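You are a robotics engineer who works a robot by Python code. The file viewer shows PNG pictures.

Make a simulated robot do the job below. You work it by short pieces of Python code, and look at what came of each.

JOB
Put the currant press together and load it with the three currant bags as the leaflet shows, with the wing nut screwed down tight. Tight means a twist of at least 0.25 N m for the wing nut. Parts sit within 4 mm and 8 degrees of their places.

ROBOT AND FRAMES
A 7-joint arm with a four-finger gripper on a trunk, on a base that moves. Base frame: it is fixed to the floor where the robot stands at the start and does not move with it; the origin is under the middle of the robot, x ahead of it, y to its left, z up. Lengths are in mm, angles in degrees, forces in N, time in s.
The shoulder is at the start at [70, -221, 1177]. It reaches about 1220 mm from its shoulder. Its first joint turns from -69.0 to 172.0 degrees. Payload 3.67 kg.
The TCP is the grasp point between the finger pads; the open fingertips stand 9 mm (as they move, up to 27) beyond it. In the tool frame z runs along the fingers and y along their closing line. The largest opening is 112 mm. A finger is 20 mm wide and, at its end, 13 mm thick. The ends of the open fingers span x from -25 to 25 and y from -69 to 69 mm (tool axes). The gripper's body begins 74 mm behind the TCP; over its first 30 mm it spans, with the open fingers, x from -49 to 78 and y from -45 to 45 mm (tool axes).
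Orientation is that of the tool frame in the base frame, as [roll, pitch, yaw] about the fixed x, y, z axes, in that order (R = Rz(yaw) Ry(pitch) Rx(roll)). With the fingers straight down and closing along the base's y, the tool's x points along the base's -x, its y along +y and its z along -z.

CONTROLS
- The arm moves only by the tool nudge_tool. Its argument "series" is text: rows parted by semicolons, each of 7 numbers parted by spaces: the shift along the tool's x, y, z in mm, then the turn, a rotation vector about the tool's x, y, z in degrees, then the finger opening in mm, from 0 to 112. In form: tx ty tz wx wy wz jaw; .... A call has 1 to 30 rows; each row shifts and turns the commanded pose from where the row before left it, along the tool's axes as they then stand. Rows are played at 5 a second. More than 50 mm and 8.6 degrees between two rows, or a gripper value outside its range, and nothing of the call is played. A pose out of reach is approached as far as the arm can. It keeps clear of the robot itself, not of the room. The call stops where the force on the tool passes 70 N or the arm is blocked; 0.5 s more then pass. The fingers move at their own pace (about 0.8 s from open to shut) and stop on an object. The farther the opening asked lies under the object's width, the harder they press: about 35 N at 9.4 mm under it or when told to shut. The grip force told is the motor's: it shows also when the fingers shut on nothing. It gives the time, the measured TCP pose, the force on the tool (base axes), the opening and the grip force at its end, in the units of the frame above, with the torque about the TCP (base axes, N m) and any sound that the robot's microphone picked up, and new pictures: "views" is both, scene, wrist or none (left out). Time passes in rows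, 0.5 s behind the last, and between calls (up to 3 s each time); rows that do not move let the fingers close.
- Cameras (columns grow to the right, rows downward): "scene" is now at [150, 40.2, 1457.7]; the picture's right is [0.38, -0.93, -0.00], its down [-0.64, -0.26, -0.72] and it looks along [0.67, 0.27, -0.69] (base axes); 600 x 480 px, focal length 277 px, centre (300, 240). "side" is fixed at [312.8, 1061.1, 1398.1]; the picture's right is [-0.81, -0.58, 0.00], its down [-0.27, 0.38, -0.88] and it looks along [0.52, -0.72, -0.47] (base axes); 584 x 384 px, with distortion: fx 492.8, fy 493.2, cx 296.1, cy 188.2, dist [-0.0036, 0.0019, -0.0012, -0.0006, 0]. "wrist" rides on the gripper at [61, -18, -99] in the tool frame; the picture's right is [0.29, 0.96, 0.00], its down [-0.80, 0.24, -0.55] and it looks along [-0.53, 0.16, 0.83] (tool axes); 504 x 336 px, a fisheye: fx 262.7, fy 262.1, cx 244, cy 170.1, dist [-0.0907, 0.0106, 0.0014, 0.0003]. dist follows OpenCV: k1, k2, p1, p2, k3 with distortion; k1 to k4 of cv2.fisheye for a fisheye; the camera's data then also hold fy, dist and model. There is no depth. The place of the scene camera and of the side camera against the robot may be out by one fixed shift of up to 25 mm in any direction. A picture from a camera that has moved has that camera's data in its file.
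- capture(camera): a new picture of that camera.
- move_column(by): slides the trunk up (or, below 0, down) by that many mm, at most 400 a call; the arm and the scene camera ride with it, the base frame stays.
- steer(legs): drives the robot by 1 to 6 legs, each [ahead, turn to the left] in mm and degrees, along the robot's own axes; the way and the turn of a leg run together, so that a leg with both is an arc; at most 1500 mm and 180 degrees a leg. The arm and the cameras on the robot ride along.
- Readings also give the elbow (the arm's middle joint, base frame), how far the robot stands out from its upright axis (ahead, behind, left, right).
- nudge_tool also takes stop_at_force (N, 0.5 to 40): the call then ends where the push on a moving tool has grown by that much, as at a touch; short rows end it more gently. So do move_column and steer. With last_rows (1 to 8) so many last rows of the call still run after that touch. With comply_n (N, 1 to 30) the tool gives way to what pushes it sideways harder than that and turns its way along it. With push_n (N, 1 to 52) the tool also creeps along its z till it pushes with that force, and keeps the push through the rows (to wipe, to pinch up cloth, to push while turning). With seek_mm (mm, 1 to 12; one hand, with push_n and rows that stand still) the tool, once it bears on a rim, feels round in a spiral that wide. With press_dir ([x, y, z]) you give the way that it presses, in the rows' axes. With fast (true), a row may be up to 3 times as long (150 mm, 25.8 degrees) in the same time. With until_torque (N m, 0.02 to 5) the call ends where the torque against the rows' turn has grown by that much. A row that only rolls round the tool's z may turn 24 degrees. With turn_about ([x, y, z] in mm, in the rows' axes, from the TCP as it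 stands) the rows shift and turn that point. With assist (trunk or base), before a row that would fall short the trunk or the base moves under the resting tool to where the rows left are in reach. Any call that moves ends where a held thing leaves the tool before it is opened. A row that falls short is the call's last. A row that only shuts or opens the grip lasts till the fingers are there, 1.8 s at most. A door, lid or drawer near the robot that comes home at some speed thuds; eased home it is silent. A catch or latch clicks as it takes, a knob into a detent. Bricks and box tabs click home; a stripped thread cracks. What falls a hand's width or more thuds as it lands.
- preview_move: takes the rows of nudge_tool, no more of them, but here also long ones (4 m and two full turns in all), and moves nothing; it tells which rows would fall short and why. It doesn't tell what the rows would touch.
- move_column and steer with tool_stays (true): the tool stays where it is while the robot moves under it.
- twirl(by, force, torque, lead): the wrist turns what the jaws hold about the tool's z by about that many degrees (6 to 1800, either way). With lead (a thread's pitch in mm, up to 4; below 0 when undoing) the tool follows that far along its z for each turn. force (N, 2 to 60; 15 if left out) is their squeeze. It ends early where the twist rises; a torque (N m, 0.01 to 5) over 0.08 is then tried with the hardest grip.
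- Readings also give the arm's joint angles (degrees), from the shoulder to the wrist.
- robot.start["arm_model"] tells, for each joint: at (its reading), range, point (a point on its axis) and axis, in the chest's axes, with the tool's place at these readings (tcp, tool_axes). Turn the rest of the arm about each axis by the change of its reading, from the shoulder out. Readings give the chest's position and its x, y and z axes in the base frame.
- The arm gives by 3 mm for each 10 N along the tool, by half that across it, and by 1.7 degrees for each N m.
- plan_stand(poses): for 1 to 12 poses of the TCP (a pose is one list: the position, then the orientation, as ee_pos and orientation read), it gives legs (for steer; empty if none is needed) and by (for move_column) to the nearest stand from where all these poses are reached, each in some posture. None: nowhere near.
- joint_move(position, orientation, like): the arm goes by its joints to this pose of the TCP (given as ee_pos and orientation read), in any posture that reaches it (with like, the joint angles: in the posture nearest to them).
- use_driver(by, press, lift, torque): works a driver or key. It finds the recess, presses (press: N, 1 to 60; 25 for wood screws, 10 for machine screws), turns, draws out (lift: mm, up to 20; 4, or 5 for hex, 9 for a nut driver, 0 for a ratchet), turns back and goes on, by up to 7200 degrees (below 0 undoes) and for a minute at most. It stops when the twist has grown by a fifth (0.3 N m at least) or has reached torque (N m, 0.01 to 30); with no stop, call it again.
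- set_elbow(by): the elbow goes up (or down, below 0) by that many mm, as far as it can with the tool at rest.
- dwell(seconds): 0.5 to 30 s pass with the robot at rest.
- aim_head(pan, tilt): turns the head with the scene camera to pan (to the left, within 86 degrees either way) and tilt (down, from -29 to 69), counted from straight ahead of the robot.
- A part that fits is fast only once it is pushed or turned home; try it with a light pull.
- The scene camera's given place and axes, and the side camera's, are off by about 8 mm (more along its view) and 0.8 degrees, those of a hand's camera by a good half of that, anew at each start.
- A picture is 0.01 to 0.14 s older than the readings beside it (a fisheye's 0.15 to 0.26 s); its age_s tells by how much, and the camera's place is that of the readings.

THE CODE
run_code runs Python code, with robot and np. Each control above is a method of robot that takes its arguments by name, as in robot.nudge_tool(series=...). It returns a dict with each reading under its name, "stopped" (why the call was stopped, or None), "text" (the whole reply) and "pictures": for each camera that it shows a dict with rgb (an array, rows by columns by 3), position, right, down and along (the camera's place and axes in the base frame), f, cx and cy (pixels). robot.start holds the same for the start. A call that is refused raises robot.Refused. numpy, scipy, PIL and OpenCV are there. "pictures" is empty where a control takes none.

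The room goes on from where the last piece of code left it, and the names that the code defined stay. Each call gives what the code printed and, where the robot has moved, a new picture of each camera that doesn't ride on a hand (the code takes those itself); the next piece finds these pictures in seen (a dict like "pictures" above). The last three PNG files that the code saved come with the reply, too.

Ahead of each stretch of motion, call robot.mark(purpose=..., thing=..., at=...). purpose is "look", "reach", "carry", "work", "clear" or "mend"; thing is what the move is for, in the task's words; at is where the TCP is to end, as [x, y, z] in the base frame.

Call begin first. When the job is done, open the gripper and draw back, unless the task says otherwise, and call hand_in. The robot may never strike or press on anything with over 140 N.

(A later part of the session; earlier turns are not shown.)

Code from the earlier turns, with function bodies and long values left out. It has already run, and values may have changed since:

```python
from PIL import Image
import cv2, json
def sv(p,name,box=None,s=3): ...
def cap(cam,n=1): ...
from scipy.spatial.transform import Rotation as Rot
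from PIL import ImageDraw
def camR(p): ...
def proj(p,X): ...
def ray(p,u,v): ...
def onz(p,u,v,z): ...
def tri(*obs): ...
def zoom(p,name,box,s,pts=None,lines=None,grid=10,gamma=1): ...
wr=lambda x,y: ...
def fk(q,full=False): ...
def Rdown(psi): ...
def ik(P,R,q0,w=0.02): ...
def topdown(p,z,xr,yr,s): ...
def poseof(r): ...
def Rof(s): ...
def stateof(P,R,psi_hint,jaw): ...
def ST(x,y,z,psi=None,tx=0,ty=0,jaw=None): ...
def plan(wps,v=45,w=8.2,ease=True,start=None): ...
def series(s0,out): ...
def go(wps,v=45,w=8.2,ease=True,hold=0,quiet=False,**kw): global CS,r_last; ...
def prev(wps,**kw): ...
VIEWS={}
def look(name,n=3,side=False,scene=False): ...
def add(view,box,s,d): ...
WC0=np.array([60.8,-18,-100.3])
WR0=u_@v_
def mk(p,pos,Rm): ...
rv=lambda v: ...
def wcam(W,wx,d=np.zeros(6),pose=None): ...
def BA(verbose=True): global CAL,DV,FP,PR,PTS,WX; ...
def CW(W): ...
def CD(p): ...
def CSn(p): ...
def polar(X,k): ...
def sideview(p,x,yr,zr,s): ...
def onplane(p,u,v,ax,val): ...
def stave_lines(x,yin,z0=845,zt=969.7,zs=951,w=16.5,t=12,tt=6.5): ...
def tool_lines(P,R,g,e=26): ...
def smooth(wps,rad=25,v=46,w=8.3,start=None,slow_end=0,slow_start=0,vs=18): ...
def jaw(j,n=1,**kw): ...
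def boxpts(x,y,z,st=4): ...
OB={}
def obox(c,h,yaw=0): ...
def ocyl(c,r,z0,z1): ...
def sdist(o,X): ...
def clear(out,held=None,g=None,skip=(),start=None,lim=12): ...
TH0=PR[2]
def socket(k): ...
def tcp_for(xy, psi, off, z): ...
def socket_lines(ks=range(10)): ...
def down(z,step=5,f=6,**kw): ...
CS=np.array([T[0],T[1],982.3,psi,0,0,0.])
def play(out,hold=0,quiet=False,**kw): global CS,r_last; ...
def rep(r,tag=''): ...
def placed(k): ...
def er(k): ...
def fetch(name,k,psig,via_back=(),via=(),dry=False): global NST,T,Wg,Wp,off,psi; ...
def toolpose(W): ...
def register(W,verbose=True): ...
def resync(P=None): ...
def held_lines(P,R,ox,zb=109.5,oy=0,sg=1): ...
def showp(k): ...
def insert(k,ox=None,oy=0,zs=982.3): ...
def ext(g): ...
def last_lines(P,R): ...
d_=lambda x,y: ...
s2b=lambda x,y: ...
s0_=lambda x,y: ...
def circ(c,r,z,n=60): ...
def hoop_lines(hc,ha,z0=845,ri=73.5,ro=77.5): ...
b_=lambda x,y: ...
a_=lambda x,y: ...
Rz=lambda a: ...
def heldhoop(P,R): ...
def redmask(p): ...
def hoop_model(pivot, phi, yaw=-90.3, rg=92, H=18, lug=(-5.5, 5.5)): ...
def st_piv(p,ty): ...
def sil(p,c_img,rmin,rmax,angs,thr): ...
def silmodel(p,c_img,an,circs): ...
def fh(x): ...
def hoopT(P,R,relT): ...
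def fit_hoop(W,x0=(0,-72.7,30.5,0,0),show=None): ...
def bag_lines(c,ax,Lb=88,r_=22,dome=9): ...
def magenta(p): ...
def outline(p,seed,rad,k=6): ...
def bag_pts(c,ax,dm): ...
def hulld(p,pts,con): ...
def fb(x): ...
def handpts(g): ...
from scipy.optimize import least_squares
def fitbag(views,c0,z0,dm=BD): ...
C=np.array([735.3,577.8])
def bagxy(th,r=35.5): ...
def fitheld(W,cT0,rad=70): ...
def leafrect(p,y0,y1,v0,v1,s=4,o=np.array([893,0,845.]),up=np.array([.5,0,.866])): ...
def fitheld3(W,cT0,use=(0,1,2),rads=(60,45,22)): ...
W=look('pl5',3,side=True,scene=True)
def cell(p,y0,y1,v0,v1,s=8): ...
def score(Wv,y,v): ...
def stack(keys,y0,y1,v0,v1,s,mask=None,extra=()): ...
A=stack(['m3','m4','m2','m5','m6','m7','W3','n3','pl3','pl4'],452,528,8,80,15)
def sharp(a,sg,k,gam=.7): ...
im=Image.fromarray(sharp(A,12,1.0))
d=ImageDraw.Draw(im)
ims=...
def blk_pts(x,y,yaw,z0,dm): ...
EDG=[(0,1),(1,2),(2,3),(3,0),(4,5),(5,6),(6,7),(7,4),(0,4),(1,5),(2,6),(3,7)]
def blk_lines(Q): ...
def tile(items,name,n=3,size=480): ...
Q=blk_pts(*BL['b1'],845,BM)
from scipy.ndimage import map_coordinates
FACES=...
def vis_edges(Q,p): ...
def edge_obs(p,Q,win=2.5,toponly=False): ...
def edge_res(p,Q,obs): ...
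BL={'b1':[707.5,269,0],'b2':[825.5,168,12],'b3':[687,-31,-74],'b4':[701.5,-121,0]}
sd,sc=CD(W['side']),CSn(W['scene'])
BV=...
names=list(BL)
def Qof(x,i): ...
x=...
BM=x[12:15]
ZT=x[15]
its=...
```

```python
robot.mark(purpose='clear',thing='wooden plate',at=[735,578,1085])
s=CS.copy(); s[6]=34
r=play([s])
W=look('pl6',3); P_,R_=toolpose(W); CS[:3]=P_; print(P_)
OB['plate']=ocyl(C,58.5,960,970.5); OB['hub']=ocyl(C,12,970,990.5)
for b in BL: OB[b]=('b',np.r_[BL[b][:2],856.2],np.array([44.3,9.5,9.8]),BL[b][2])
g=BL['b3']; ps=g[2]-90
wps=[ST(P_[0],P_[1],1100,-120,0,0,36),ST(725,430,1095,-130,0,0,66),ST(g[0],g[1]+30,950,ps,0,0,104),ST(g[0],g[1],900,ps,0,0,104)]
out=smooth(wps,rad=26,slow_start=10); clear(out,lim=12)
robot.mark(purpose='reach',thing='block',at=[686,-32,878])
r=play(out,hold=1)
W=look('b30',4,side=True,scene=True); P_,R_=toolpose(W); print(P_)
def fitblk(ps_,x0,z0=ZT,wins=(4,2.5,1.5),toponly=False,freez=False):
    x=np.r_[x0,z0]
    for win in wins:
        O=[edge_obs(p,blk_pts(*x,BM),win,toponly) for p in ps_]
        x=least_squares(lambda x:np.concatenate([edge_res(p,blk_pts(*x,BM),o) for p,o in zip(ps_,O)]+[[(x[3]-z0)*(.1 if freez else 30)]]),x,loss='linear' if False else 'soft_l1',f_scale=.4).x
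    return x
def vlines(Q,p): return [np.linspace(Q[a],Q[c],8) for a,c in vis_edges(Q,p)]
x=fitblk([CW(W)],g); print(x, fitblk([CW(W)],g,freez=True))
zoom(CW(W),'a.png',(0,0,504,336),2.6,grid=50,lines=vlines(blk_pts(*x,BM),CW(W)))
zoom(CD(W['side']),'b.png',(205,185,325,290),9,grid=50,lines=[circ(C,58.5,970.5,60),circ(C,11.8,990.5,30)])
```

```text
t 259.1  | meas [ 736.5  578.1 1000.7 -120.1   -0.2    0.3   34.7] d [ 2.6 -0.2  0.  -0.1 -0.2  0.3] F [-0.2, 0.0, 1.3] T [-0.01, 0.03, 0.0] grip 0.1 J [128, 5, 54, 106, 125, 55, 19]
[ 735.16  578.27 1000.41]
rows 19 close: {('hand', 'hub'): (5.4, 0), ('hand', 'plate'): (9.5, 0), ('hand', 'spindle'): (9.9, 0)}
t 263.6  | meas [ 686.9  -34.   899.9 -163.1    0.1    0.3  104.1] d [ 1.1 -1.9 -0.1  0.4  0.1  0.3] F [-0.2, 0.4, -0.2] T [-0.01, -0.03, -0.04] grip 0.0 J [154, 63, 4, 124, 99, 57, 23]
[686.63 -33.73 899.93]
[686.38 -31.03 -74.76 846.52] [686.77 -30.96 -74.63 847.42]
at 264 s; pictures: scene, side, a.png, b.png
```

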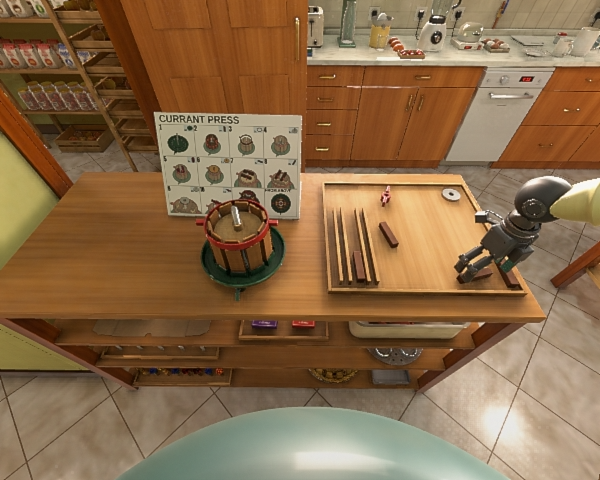

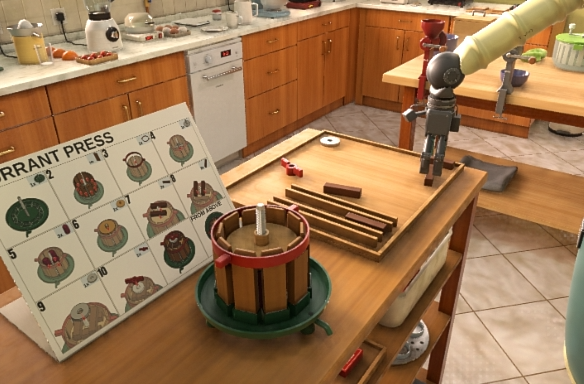

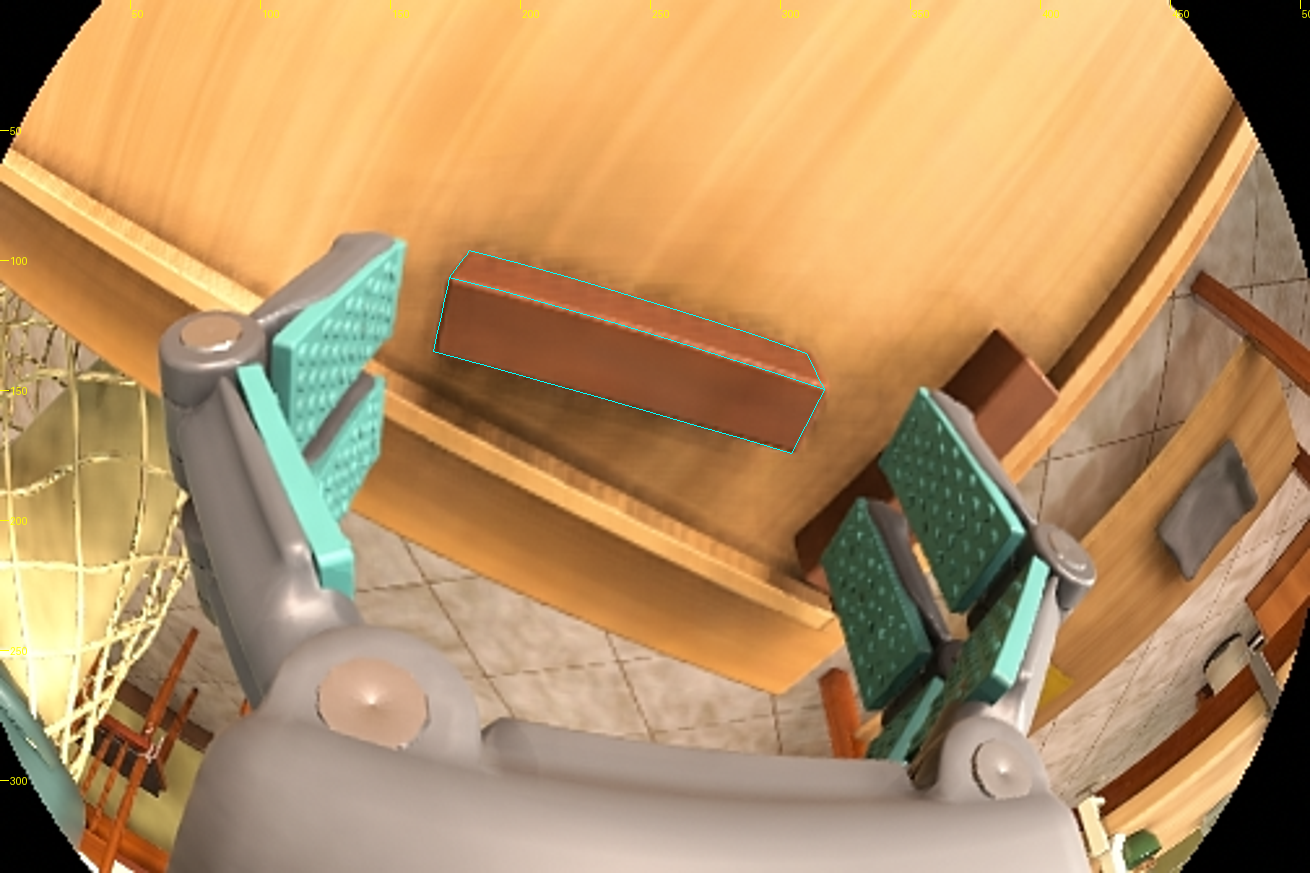

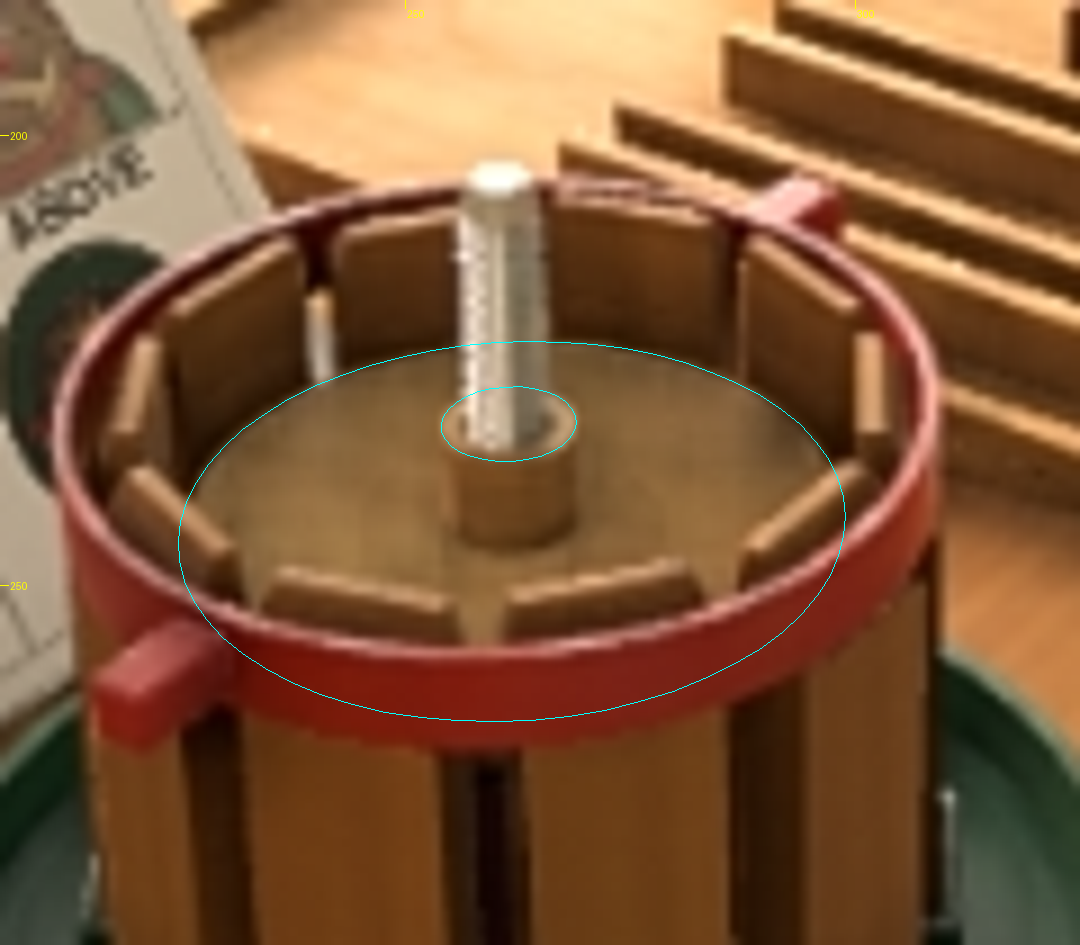

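```python
def grasp_blk(x,off=15,depth=5,ty=0):
    ps=x[2]-90
    while ps-CS[3]>90: ps-=180
    while ps-CS[3]<-90: ps+=180
    z=x[3]+BM[2]-depth+ext(88)
    G_=tcp_for(x[:2],ps,(off,0),z); print('grasp',G_,ps)
    a=CS.copy(); g=ST(G_[0]-.4,G_[1],G_[2],ps,0,0,100)
    rows=[a+(g-a)*np.array([.75,.75,.4,1,1,1,.3]),a+(g-a)*np.array([1,1,.8,1,1,1,.7]),g]
    g2=g.copy(); g2[6]=81
    return play(rows+[g2,g2])
def inhand(W,x,use=(0,)):
    """block pose in the tool frame (6 dof) from edges"""
    P,R=toolpose(W); ps_=[[CW,lambda W:CD(W['side']),lambda W:CSn(W['scene'])][i](W) for i in use]
    Q0=blk_pts(0,0,0,-BM[2]/2,BM)
    mk=lambda v:(Q0@(Rot.from_rotvec(np.radians(v[3:])).as_matrix()@np.array([[0,1,0],[1,0,0],[0,0,-1.]])).T+v[:3])
    v=np.array(x,float)
    for win in (4,2.5,1.5):
        O=[edge_obs(p,mk(v)@R.T+P,win) for p in ps_]
        v=least_squares(lambda u:np.concatenate([edge_res(p,mk(u)@R.T+P,o) for p,o in zip(ps_,O)]+[(u-x)*[0,0,.3,.5,.3,0]]),v,loss='soft_l1',f_scale=.4).x
    return v,mk(v)
CS[:3]=P_; CS[3]=-163.1
x=np.array([686.5,-31,-74.6,846.7])
r=grasp_blk(x)
W=look('b31',3); P_,R_=toolpose(W); print(P_)
v0,QT=inhand(W,np.array([15,0,21.8,0,0,0.])); print(v0)
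zoom(CW(W),'a.png',(90,50,400,230),4,grid=50,lines=vlines(QT@R_.T+P_,CW(W)))
CS[:3]=P_; OB.pop('b3')
robot.mark(purpose='carry',thing='block',at=[745,578,1017])
r=play([CS+[0,0,10,0,0,0,0],CS+[1,4,30,0,0,0,0]],hold=1)
W=look('b32',3,side=True); P_,R_=toolpose(W)
v,QT=inhand(W,v0); print(v)
zoom(CW(W),'b.png',(90,50,400,230),4,grid=50,lines=vlines(QT@R_.T+P_,CW(W)))
```

```text
grasp [672.04 -34.98 878.29] -164.6
t 265.2  | meas [ 672.2  -34.   877.8 -165.2    0.1    0.3   90. ] d [ 0.6  1.  -0.5 -0.6  0.1  0.3] F [0.2, -0.5, 1.7] T [-0.03, 0.01, 0.04] grip 28.5 J [153, 64, 2, 125, 96, 55, 27]
[671.27 -33.34 877.75]
[14.69 -1.14 25.07  0.37  2.94 -0.2 ]
t 266.4  | meas [ 672.   -30.3  908.  -165.2    0.2    0.3   90. ] d [-0.3 -1.   0.3 -0.6  0.2  0.3] F [-0.4, 0.2, 0.5] T [-0.01, -0.02, -0.02] grip 28.4 J [157, 63, 2, 126, 99, 57, 26]
[15.79 -0.56 21.73 -0.86  2.15 -0.7 ]
at 266 s; pictures: scene, side, a.png, b.png
```

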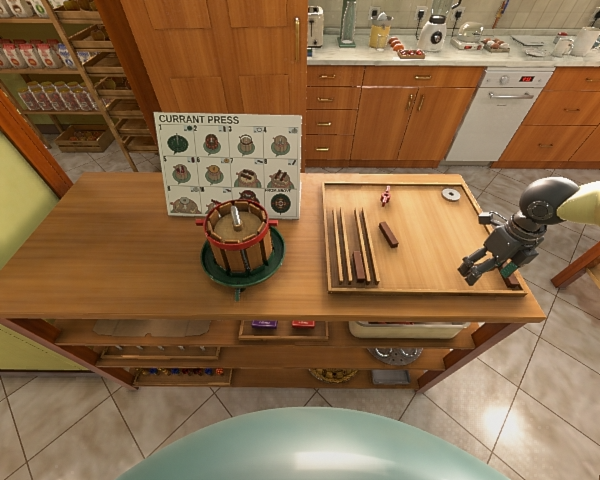

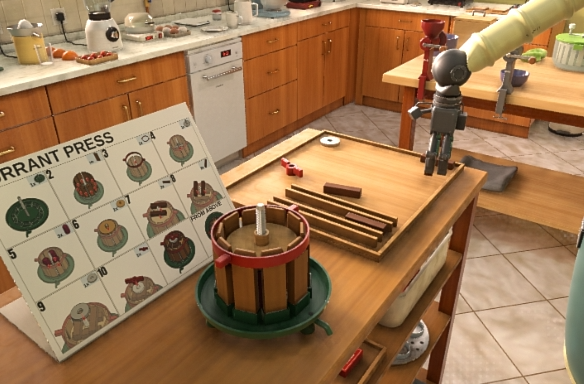

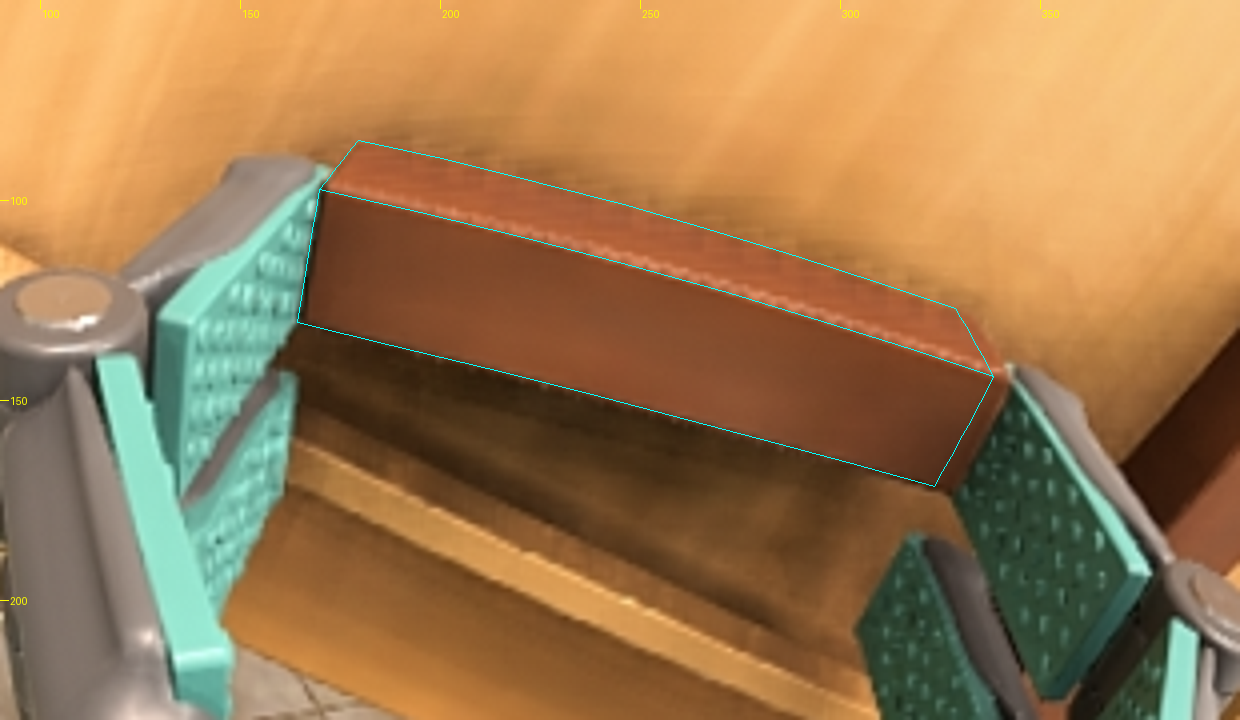

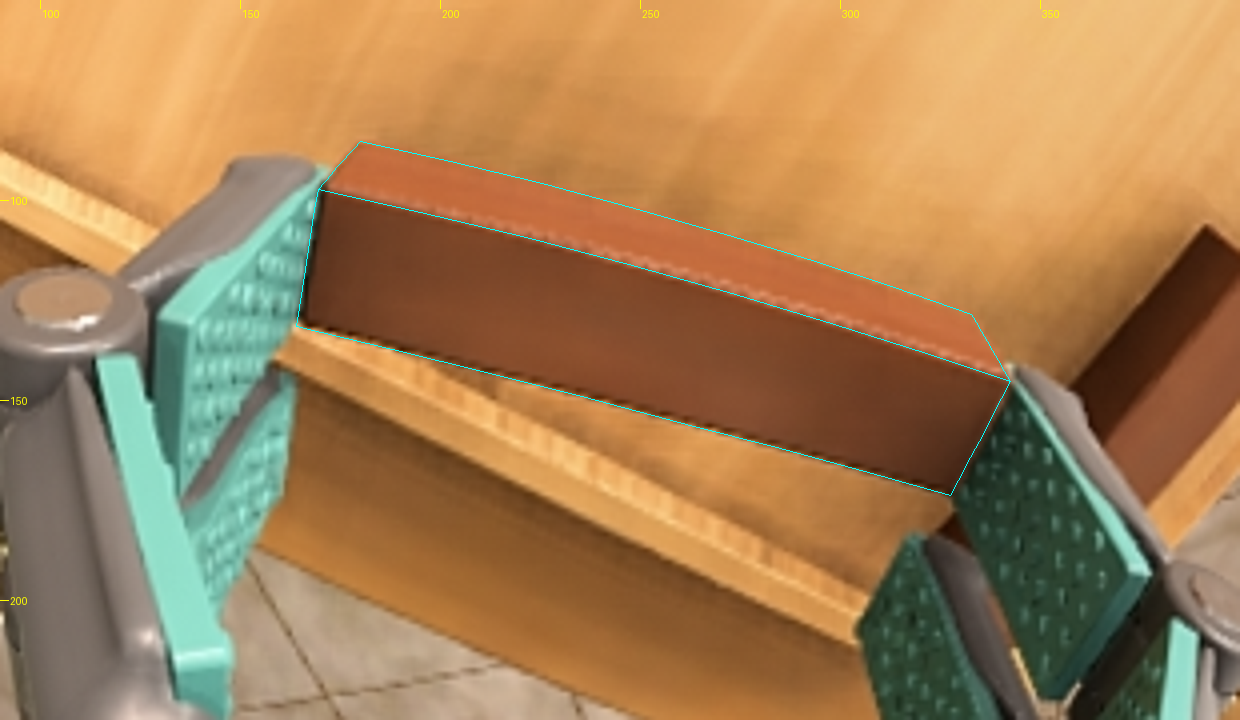

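```python
BM=np.array([89.5,19.2,19.6])
def heldblk(QT): return np.vstack([np.linspace(QT[a],QT[b],10) for a,b in EDG])
CS[:3]=P_; CS[3]=-165.2
tgt=C+Rz(TH0)[:2,:2]@[25,0]; ps=-180+TH0
Tm=tcp_for(tgt,ps,(15.4,-.2),1042); print(Tm)
wps=[ST(680,20,960,-166,0,0,81),ST(738,430,1092,-178,0,0,81),ST(Tm[0]+1,Tm[1]-2,1088,ps,0,0,81),ST(*Tm,ps,0,0,81)]
out=smooth(wps,rad=20); m=clear(out,held=heldblk(QT),g=90,lim=15)
assert m>5
r=play(out,hold=1)
W=look('b33',4,side=True,scene=True); P_,R_=toolpose(W); print(P_)
v,QT=inhand(W,np.array([15.4,0,21.8,0,0,0.])); print(v)
v2,_=inhand(W,np.array([15.4,0,21.8,0,0,0.]),(0,1,2)); print(v2)
Q=QT@R_.T+P_; print('block',Q.mean(0)-np.r_[C,0],np.degrees(np.arctan2(*(Q[1]-Q[0])[1::-1])))
L2=[circ(C,11.8,990.5,20),circ(C,4.5,1040,20),circ(C,62,998.5,40),circ(C,58.5,970.5,60)]
zoom(CW(W),'a.png',(80,0,420,280),3.8,grid=50,lines=vlines(Q,CW(W))+L2)
zoom(CD(W['side']),'b.png',(195,165,325,280),9,grid=50,lines=vlines(Q,CD(W['side']))+tool_lines(P_,R_,90,ext(90)))
```

```text
[ 744.9   577.55 1042.  ]
rows 17 close: {('held', 'spindle'): (8.8, 16), ('held', 'S1'): (14.1, 16), ('held', 'S2'): (14.9, 16)}
t 270.3  | meas [ 740.4  578.5 1043.9 -179.9    0.3    0.2   90. ] d [-4.5  1.   1.9  0.4  0.3  0.2] F [-0.5, -0.1, -1.1] T [0.07, -0.03, -0.04] grip 28.8 J [135, 2, 50, 104, 135, 53, 71]
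[ 740.31  579.7  1043.41]
[15.18 -0.37 23.33 -1.35  2.34 -0.77]
[15.42 -0.7  22.72 -1.56  2.18 -0.84]
block [  20.21    2.31 1020.1 ] -89.3193241910554
at 270 s; pictures: scene, side, a.png, b.png
```

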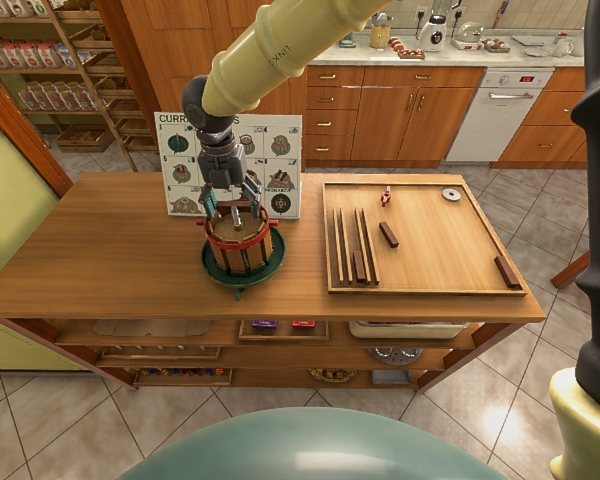

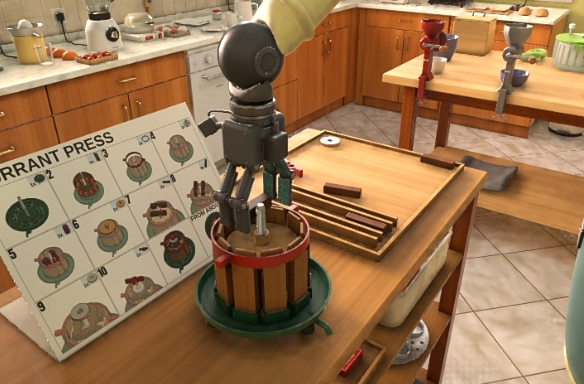

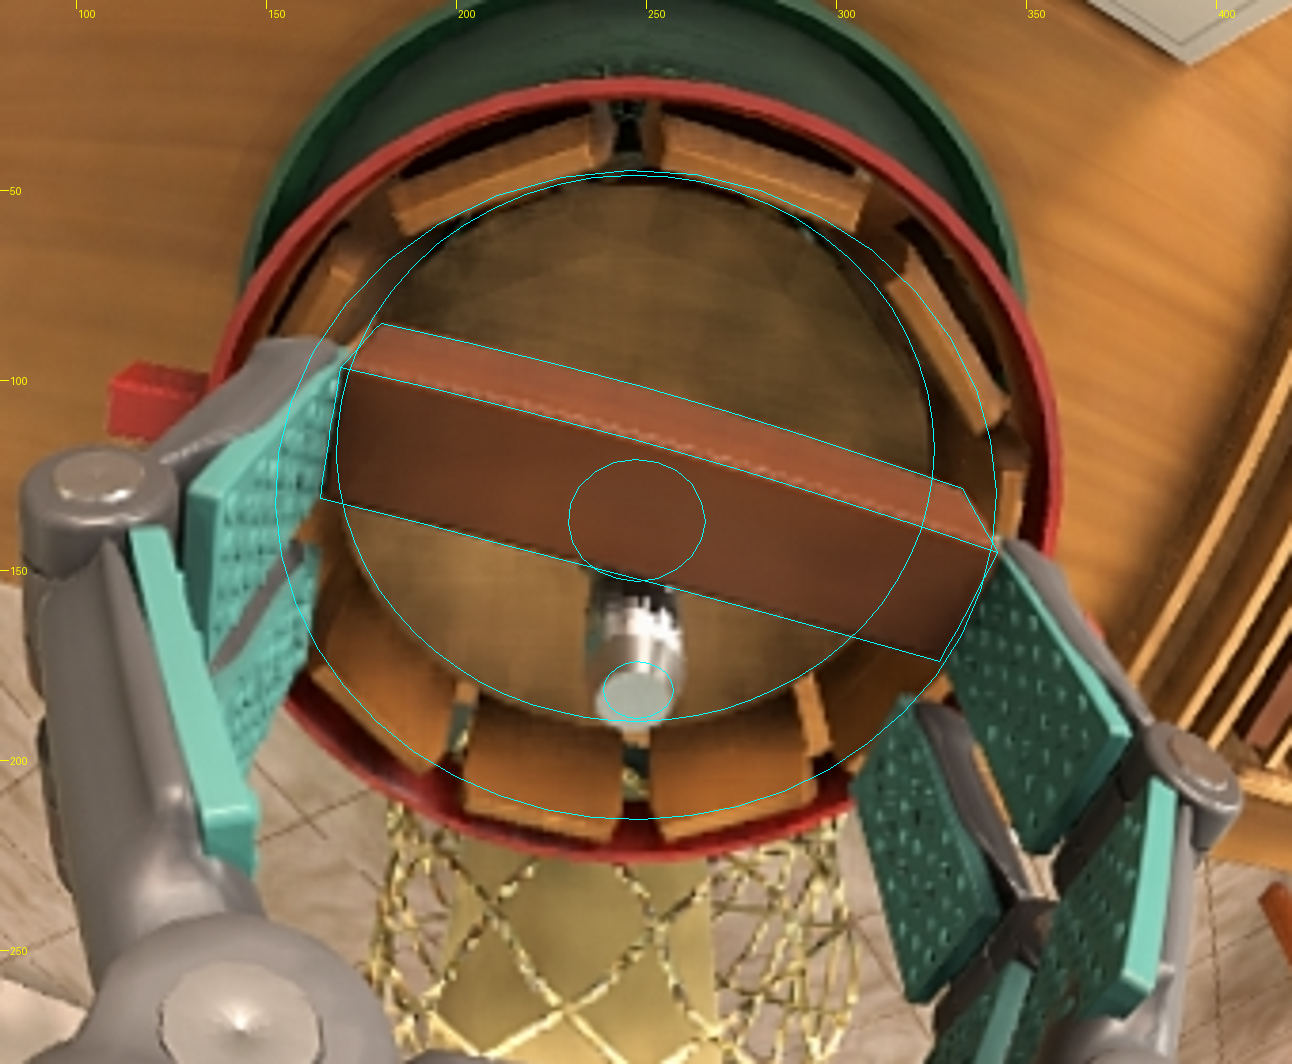

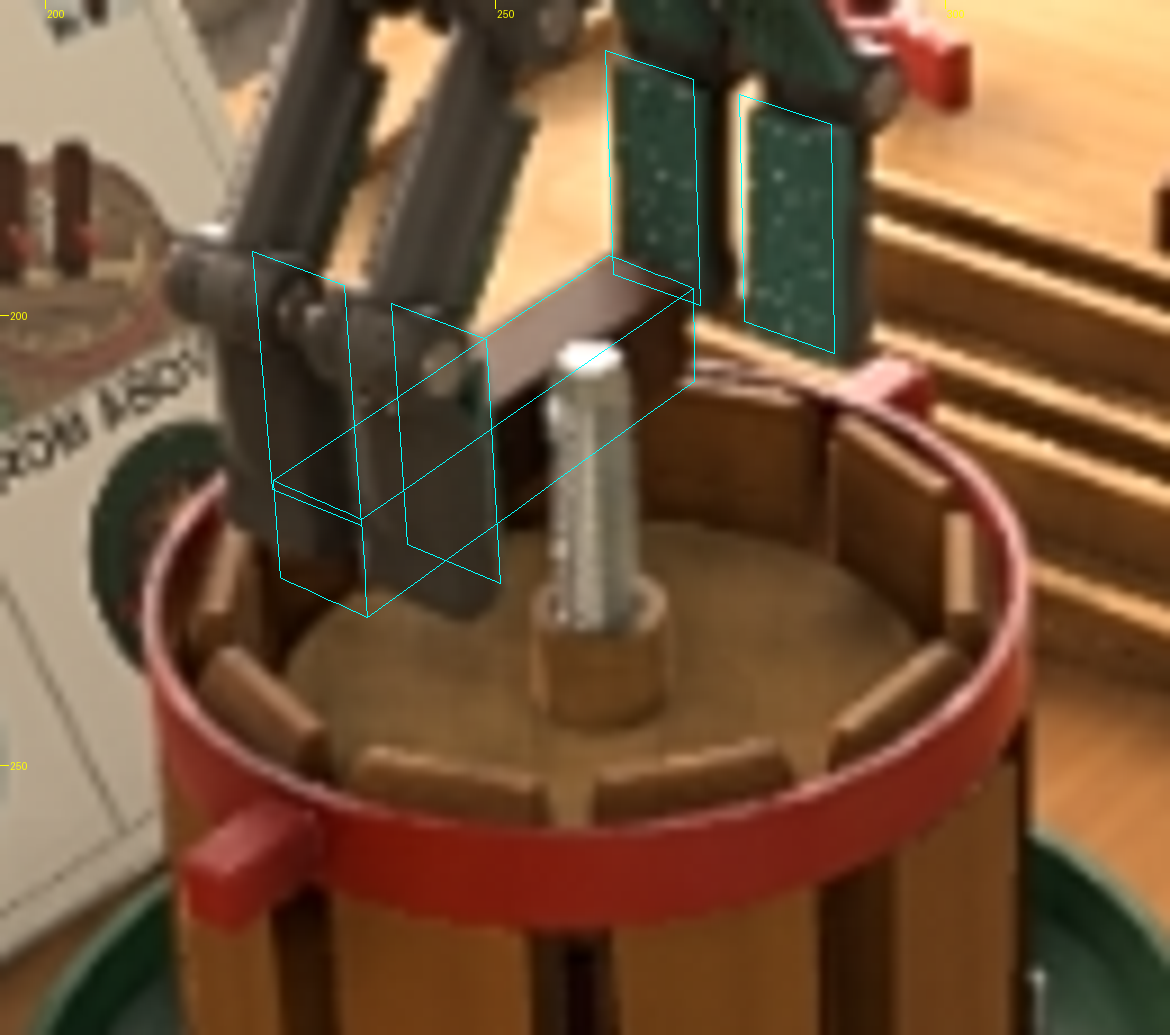

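```python
CS[:3]=P_; CS[3]=-179.9
Tm=tcp_for(tgt,ps,(15.3,-.3),1016)+[-.8,0,0]; print(Tm)
robot.mark(purpose='carry',thing='block',at=[744,578,1016])
a=CS.copy(); g=ST(*Tm,ps,0,0,81)
out=[a+(g-a)*np.array([f,f,h,f,1,1,1]) for f,h in ((.6,.15),(1,.33),(1,.52),(1,.7),(1,.86),(1,1))]
r=play(out,stop_at_force=3)
W=look('b34',4,side=True,scene=True); P_,R_=toolpose(W); print(P_)
v,QT=inhand(W,np.array([15.4,0,22.5,0,0,0.])); print(v)
Q=QT@R_.T+P_; print('block',Q.mean(0)-np.r_[C,0],np.degrees(np.arctan2(*(Q[1]-Q[0])[1::-1])))
zoom(CW(W),'a.png',(80,0,420,280),3.8,grid=50,lines=vlines(Q,CW(W))+L2)
zoom(CD(W['side']),'b.png',(195,165,325,280),9,grid=50,gamma=.7)
zoom(CSn(W['scene']),'c.png',(190,180,285,260),11,grid=50,gamma=.7)
```

```text
[ 744.2   577.45 1016.  ]
t 272.2 stopped in row 6: the force on the tool changed by as much a | meas [ 745.7  573.7 1018.6 -180.4    0.3    0.1   90. ] d [ 1.5 -3.7  0.  -0.1  0.3  0.1] F [-0.4, -0.3, -0.3] T [0.01, 0.02, 0.05] grip 28.1 J [133, 2, 49, 105, 134, 52, 72]
[ 745.47  574.15 1018.52]
[15.11  0.07 23.57 -0.73  2.06 -0.44]
block [ 25.28  -3.75 994.95] -89.95571353643987
at 272 s; pictures: scene, side, a.png, b.png, c.png
```

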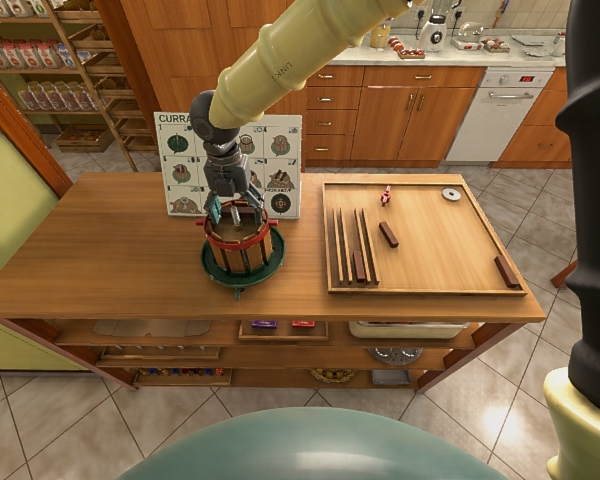

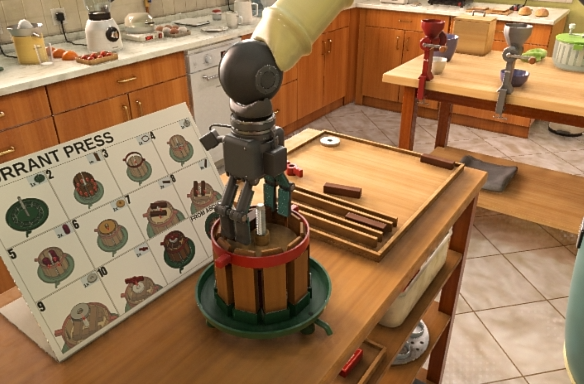

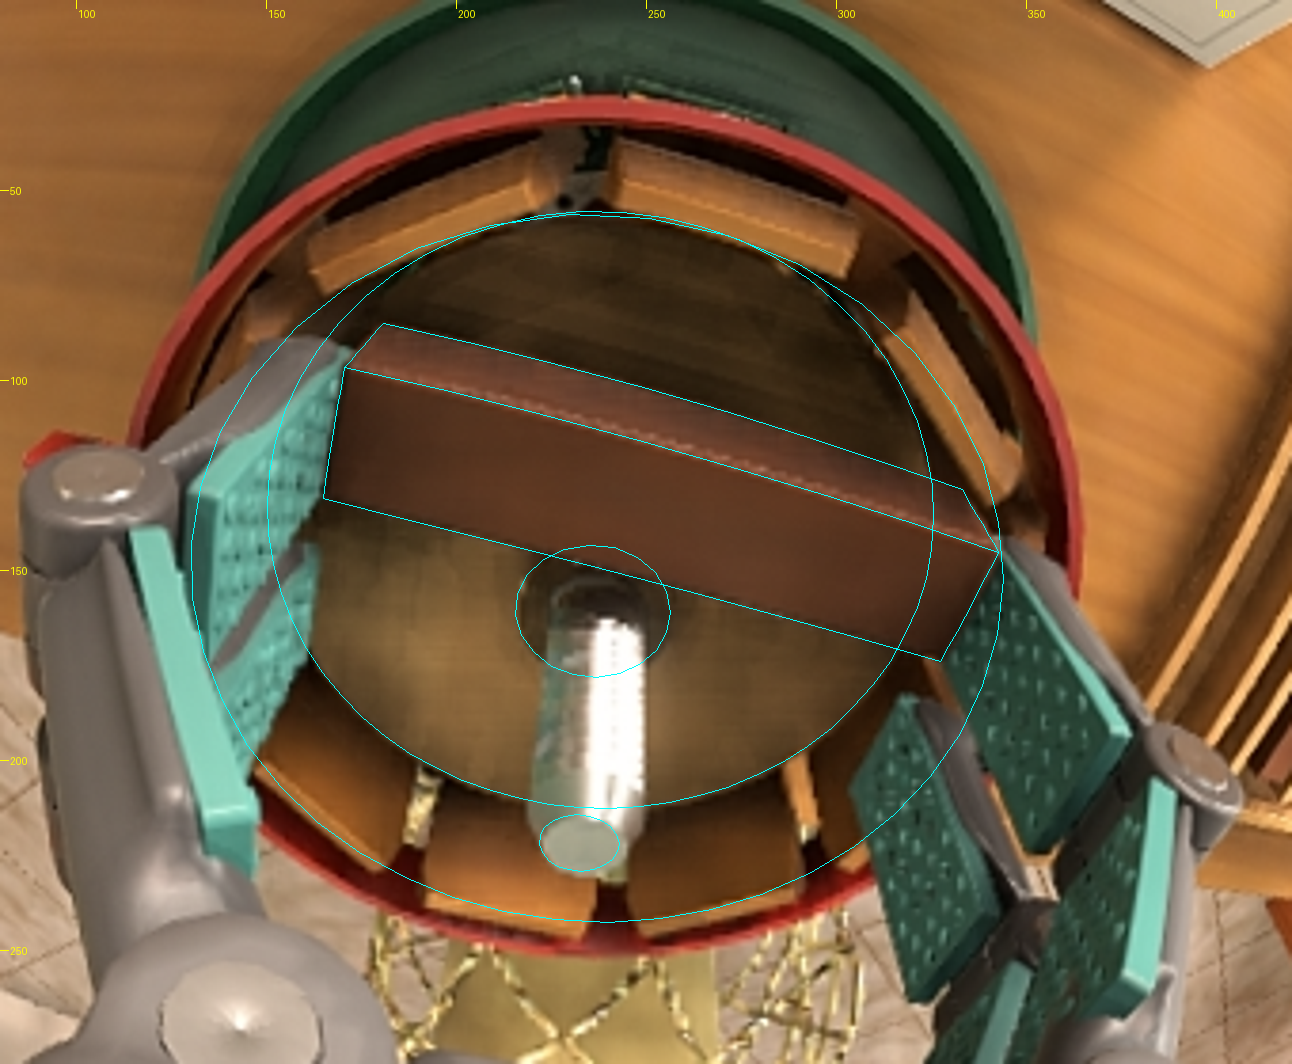

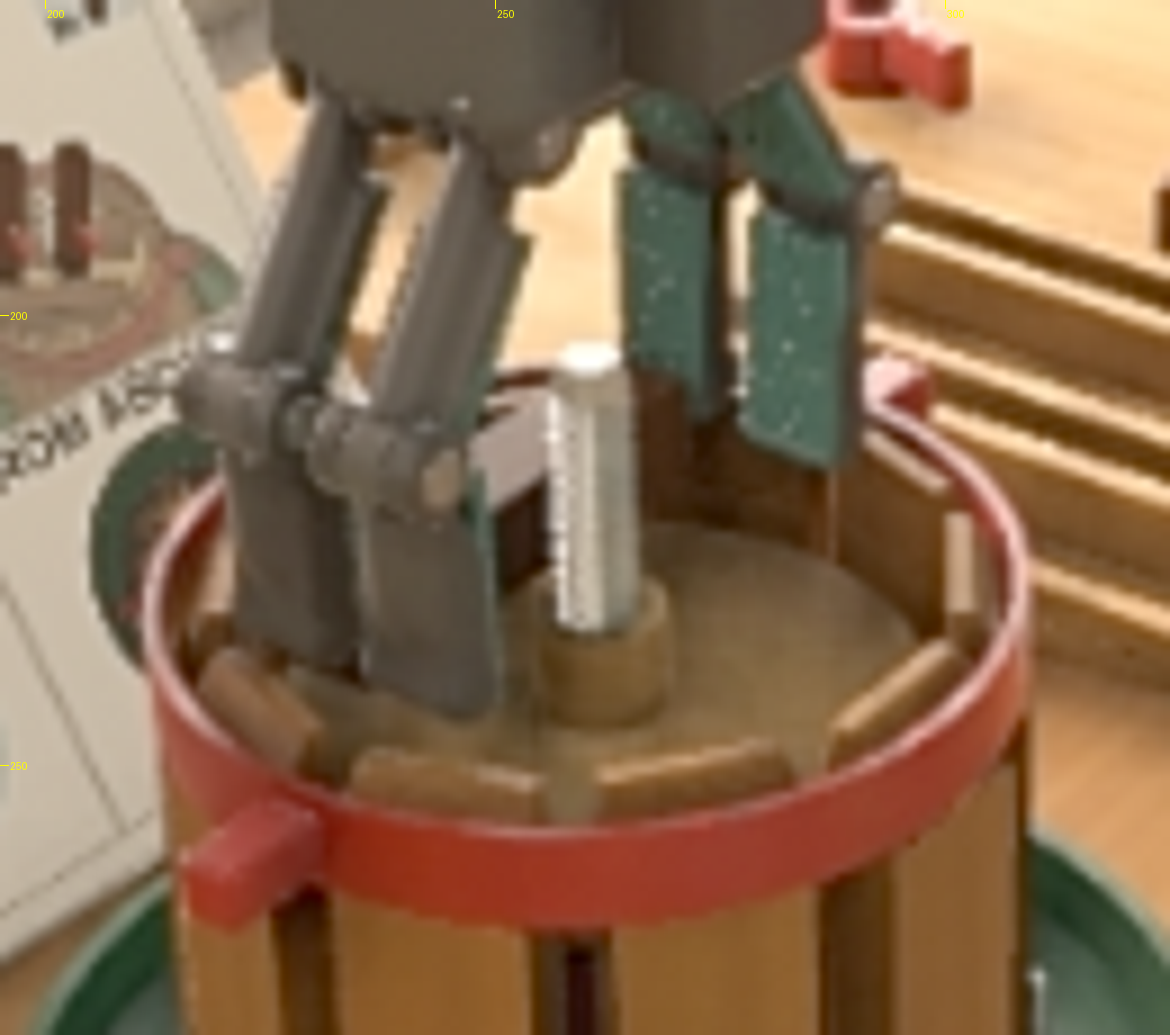

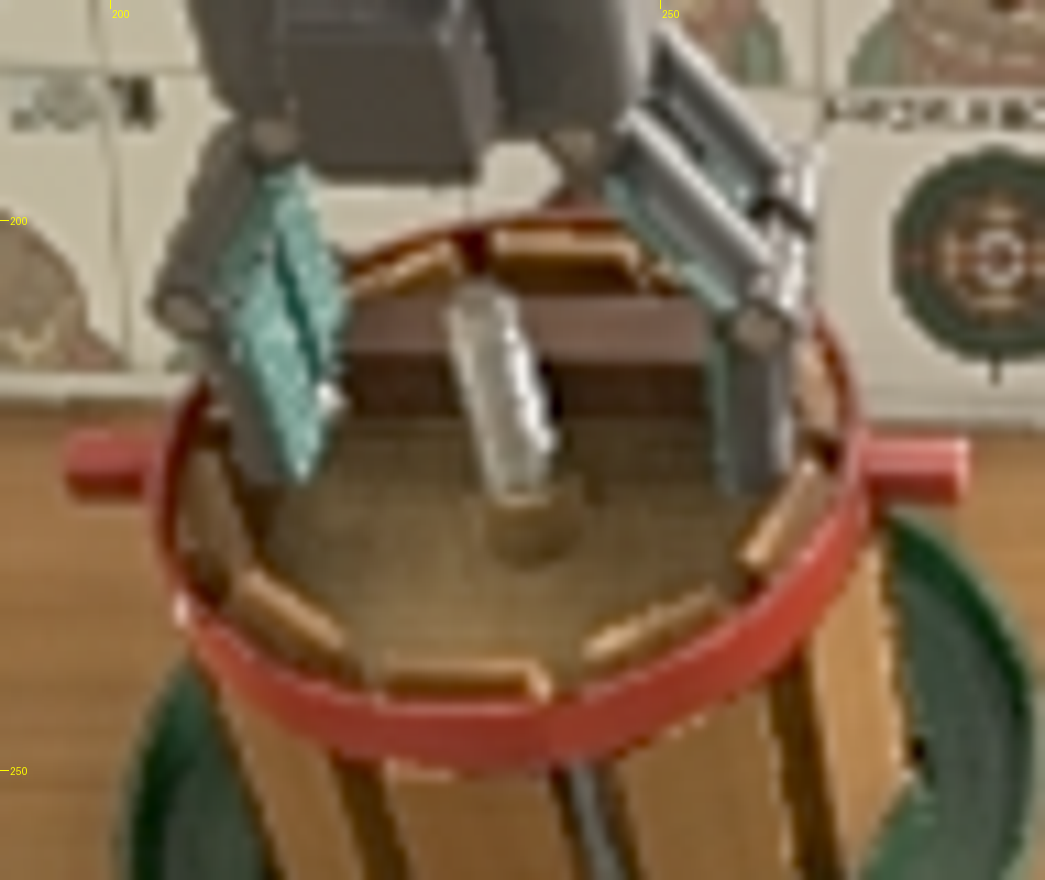

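```python
print(r['text'][:900])
CS[:3]=P_; CS[3]=-180.4
a=CS.copy()
r=play([a+[-.2,1.8,0,0,0,0,0],a+[-.4,3.6,0,0,0,0,0]],hold=1,stop_at_force=3)
W=look('b35',4,side=True,scene=True); P_,R_=toolpose(W); print(P_)
v,QT=inhand(W,np.array([15.4,0,22.5,0,0,0.])); print(v)
Q=QT@R_.T+P_; print('block',Q.mean(0)-np.r_[C,0],np.degrees(np.arctan2(*(Q[1]-Q[0])[1::-1])))
zoom(CW(W),'a.png',(80,0,420,280),3.8,grid=50,lines=vlines(Q,CW(W))+L2)
```

```text
time_s: 272.2
ee_pos: [745.7, 573.7, 1018.6]
orientation: [-179.7, -0.1, -0.4]
wrist_force: [-0.4, -0.3, -0.3]
torque: [0.01, 0.02, 0.05]
grip_width: 90.0
grip_force: 28.1
joint angles: [133.2, 2.0, 48.7, 104.6, 134.0, 51.5, 71.9]
elbow: [594.8, 212.5, 1517.6]
joints allow a turn about the tool's z of: [120.0, -260.0]
trunk travel left (down, up): [-628.0, 212.0]
robot x, y, heading: [122.5, 409.8, 1.7]
stands out: [715.0, 280.0, 300.0, 307.0]
chest position: [122.4, 409.6, 1179.9]
chest axes: [[0.9995, 0.0304, -0.0001], [-0.0304, 0.9995, 0.0002], [0.0001, -0.0002, 1.0]]
head pan, tilt: [0.0, 50.0]
stopped in row 6: the force on the tool changed by as much as was asked; the commanded pose now lies on the row's line, as far along as the tool got
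t 273.0  | meas [ 745.2  580.7 1017.5 -180.4    0.2    0.1   90. ] d [ 0.1  2.9 -1.   0.   0.2  0.1] F [0.3, 0.3, -0.2] T [0.0, 0.01, 0.03] grip 28.3 J [133, 2, 49, 104, 134, 52, 72]
[ 745.2   580.28 1017.73]
[15.15 -0.   23.44 -1.27  2.12 -0.66]
block [ 25.07   2.4  994.3 ] -89.78639391380766
at 273 s; pictures: scene, side, a.png
```

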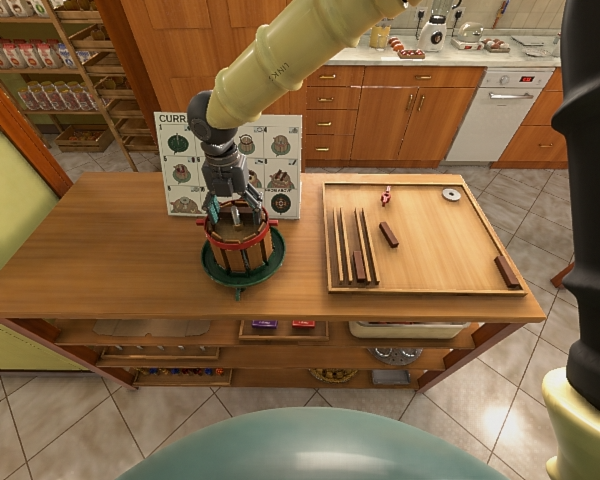

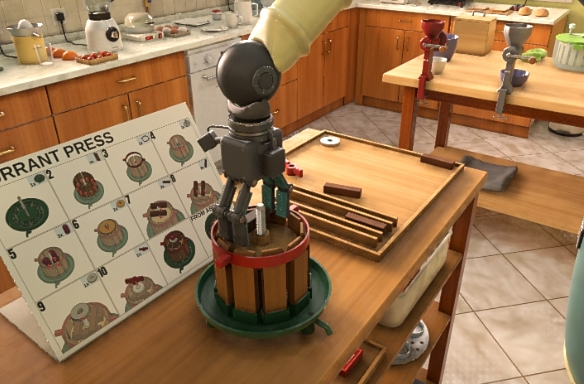

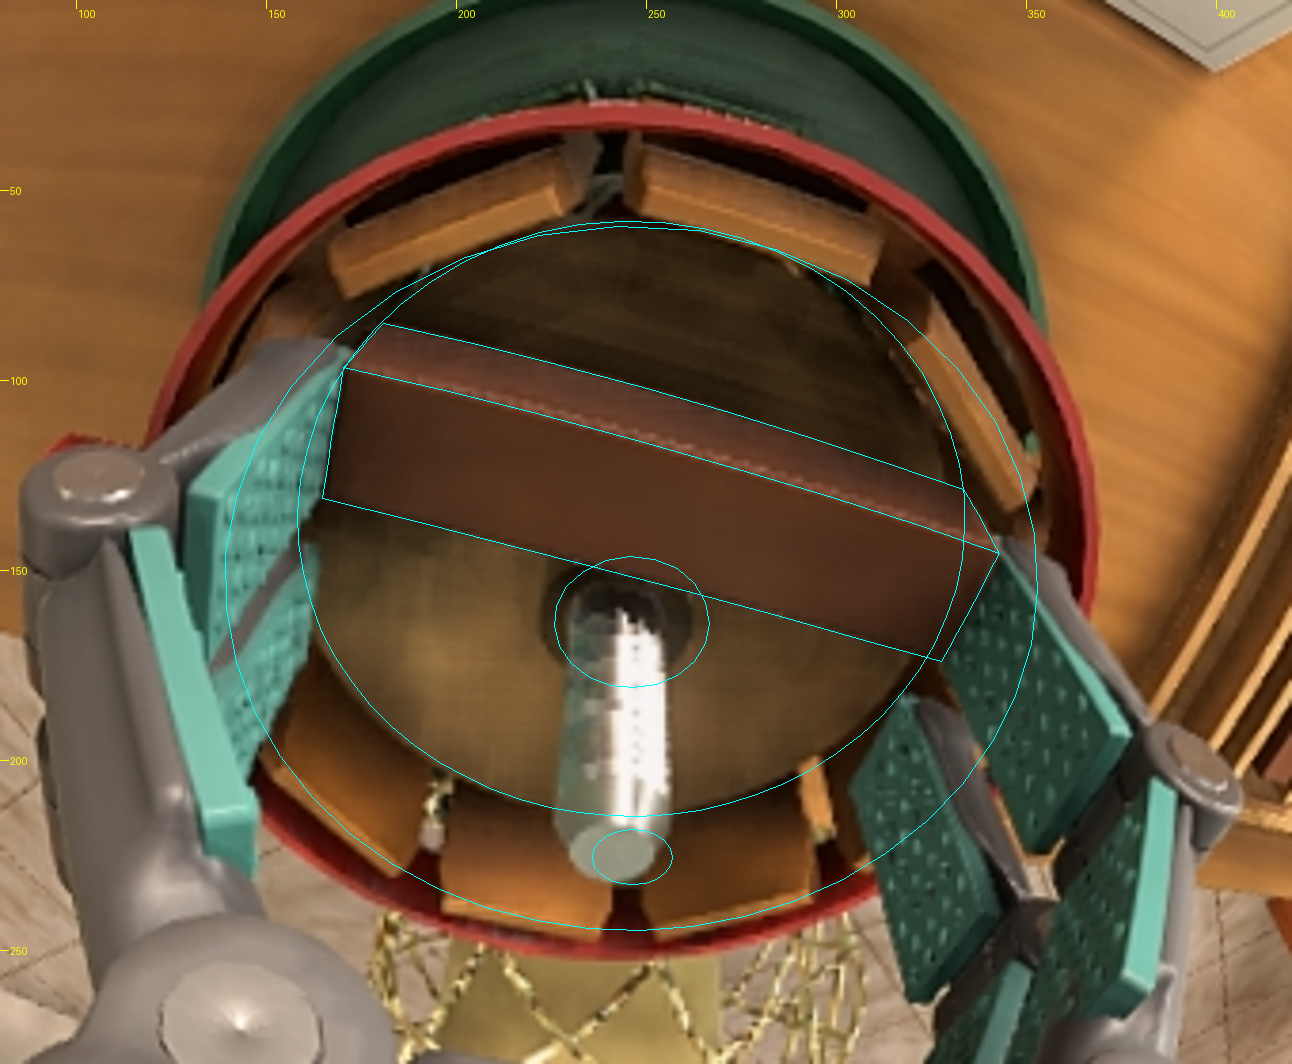

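```python
W=look('b36',4,side=True,scene=True); P_,R_=toolpose(W)
print('reading',W['r']['ee_pos'],'from camera data',W['position']-(camR(W)@WR0.T)@WC0, W.get('age_s'))
Q=QT@R_.T+P_
zoom(CW(W),'a.png',(200,130,290,250),9,grid=10,lines=L2[:2])
```

```text
reading [745.2, 580.7, 1017.5] from camera data [ 745.19  579.86 1017.96] 0.223
at 273 s; pictures: a.png
```

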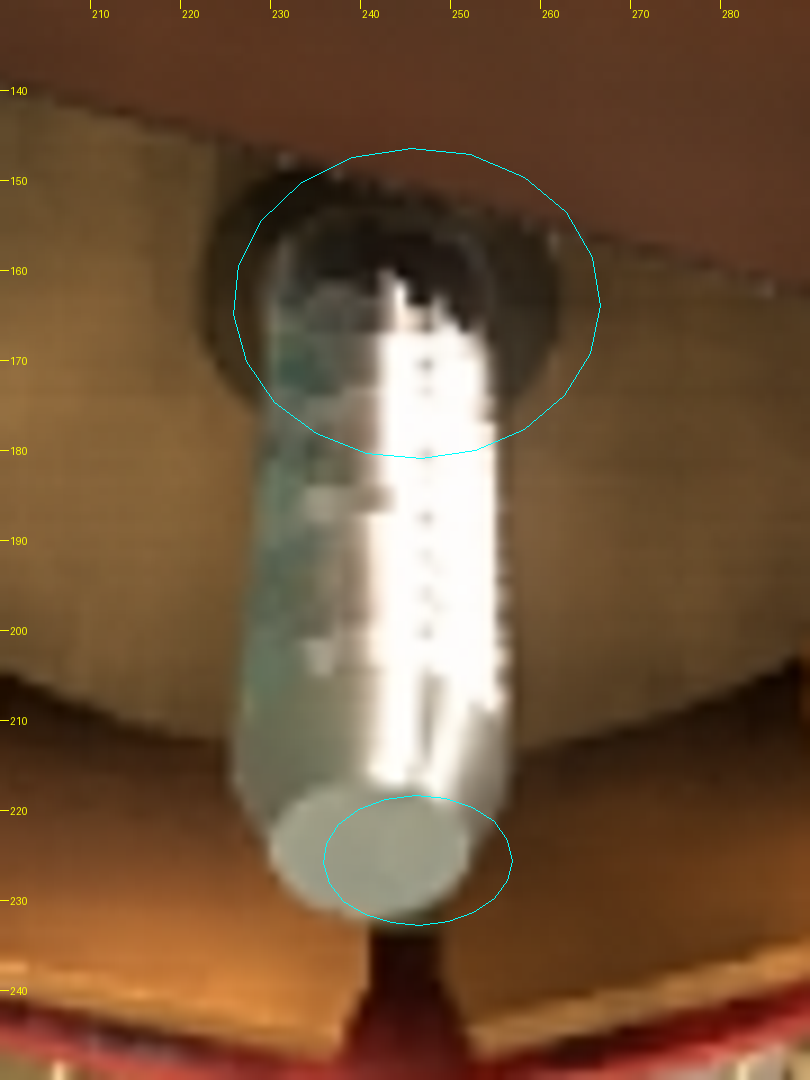

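```python
sp=onz(CW(W),241,224.5,1040); print(sp[:2]-C)
CS[:3]=P_-np.r_[sp[:2]-C,0]
robot.mark(purpose='clear',thing='block',at=[745,578,1085])
r=jaw(98,2)
W=look('b37',4,side=True,scene=True); P_,R_=toolpose(W); print(P_)
x=fitblk([CW(W)],[760,577.8,-90],970.5,wins=(6,4,2.5,1.5)); print(x, x[:2]-C)
Q=blk_pts(*x,BM)
zoom(CW(W),'a.png',(80,0,420,280),3.8,grid=50,lines=vlines(Q,CW(W))+L2,gamma=.7)
```

```text
[0.12 2.44]
t 273.8  | meas [ 745.2  579.  1019.1 -180.4    0.2    0.1   98. ] d [0.1 1.2 1.4 0.  0.2 0.1] F [0.1, -0.1, 0.3] T [-0.01, -0.02, -0.02] grip 0.1 J [133, 2, 49, 104, 134, 52, 72]
[ 744.92  579.12 1018.72]
[760.84 578.75 -91.15 970.5 ] [25.54  0.95]
at 274 s; pictures: scene, side, a.png
```

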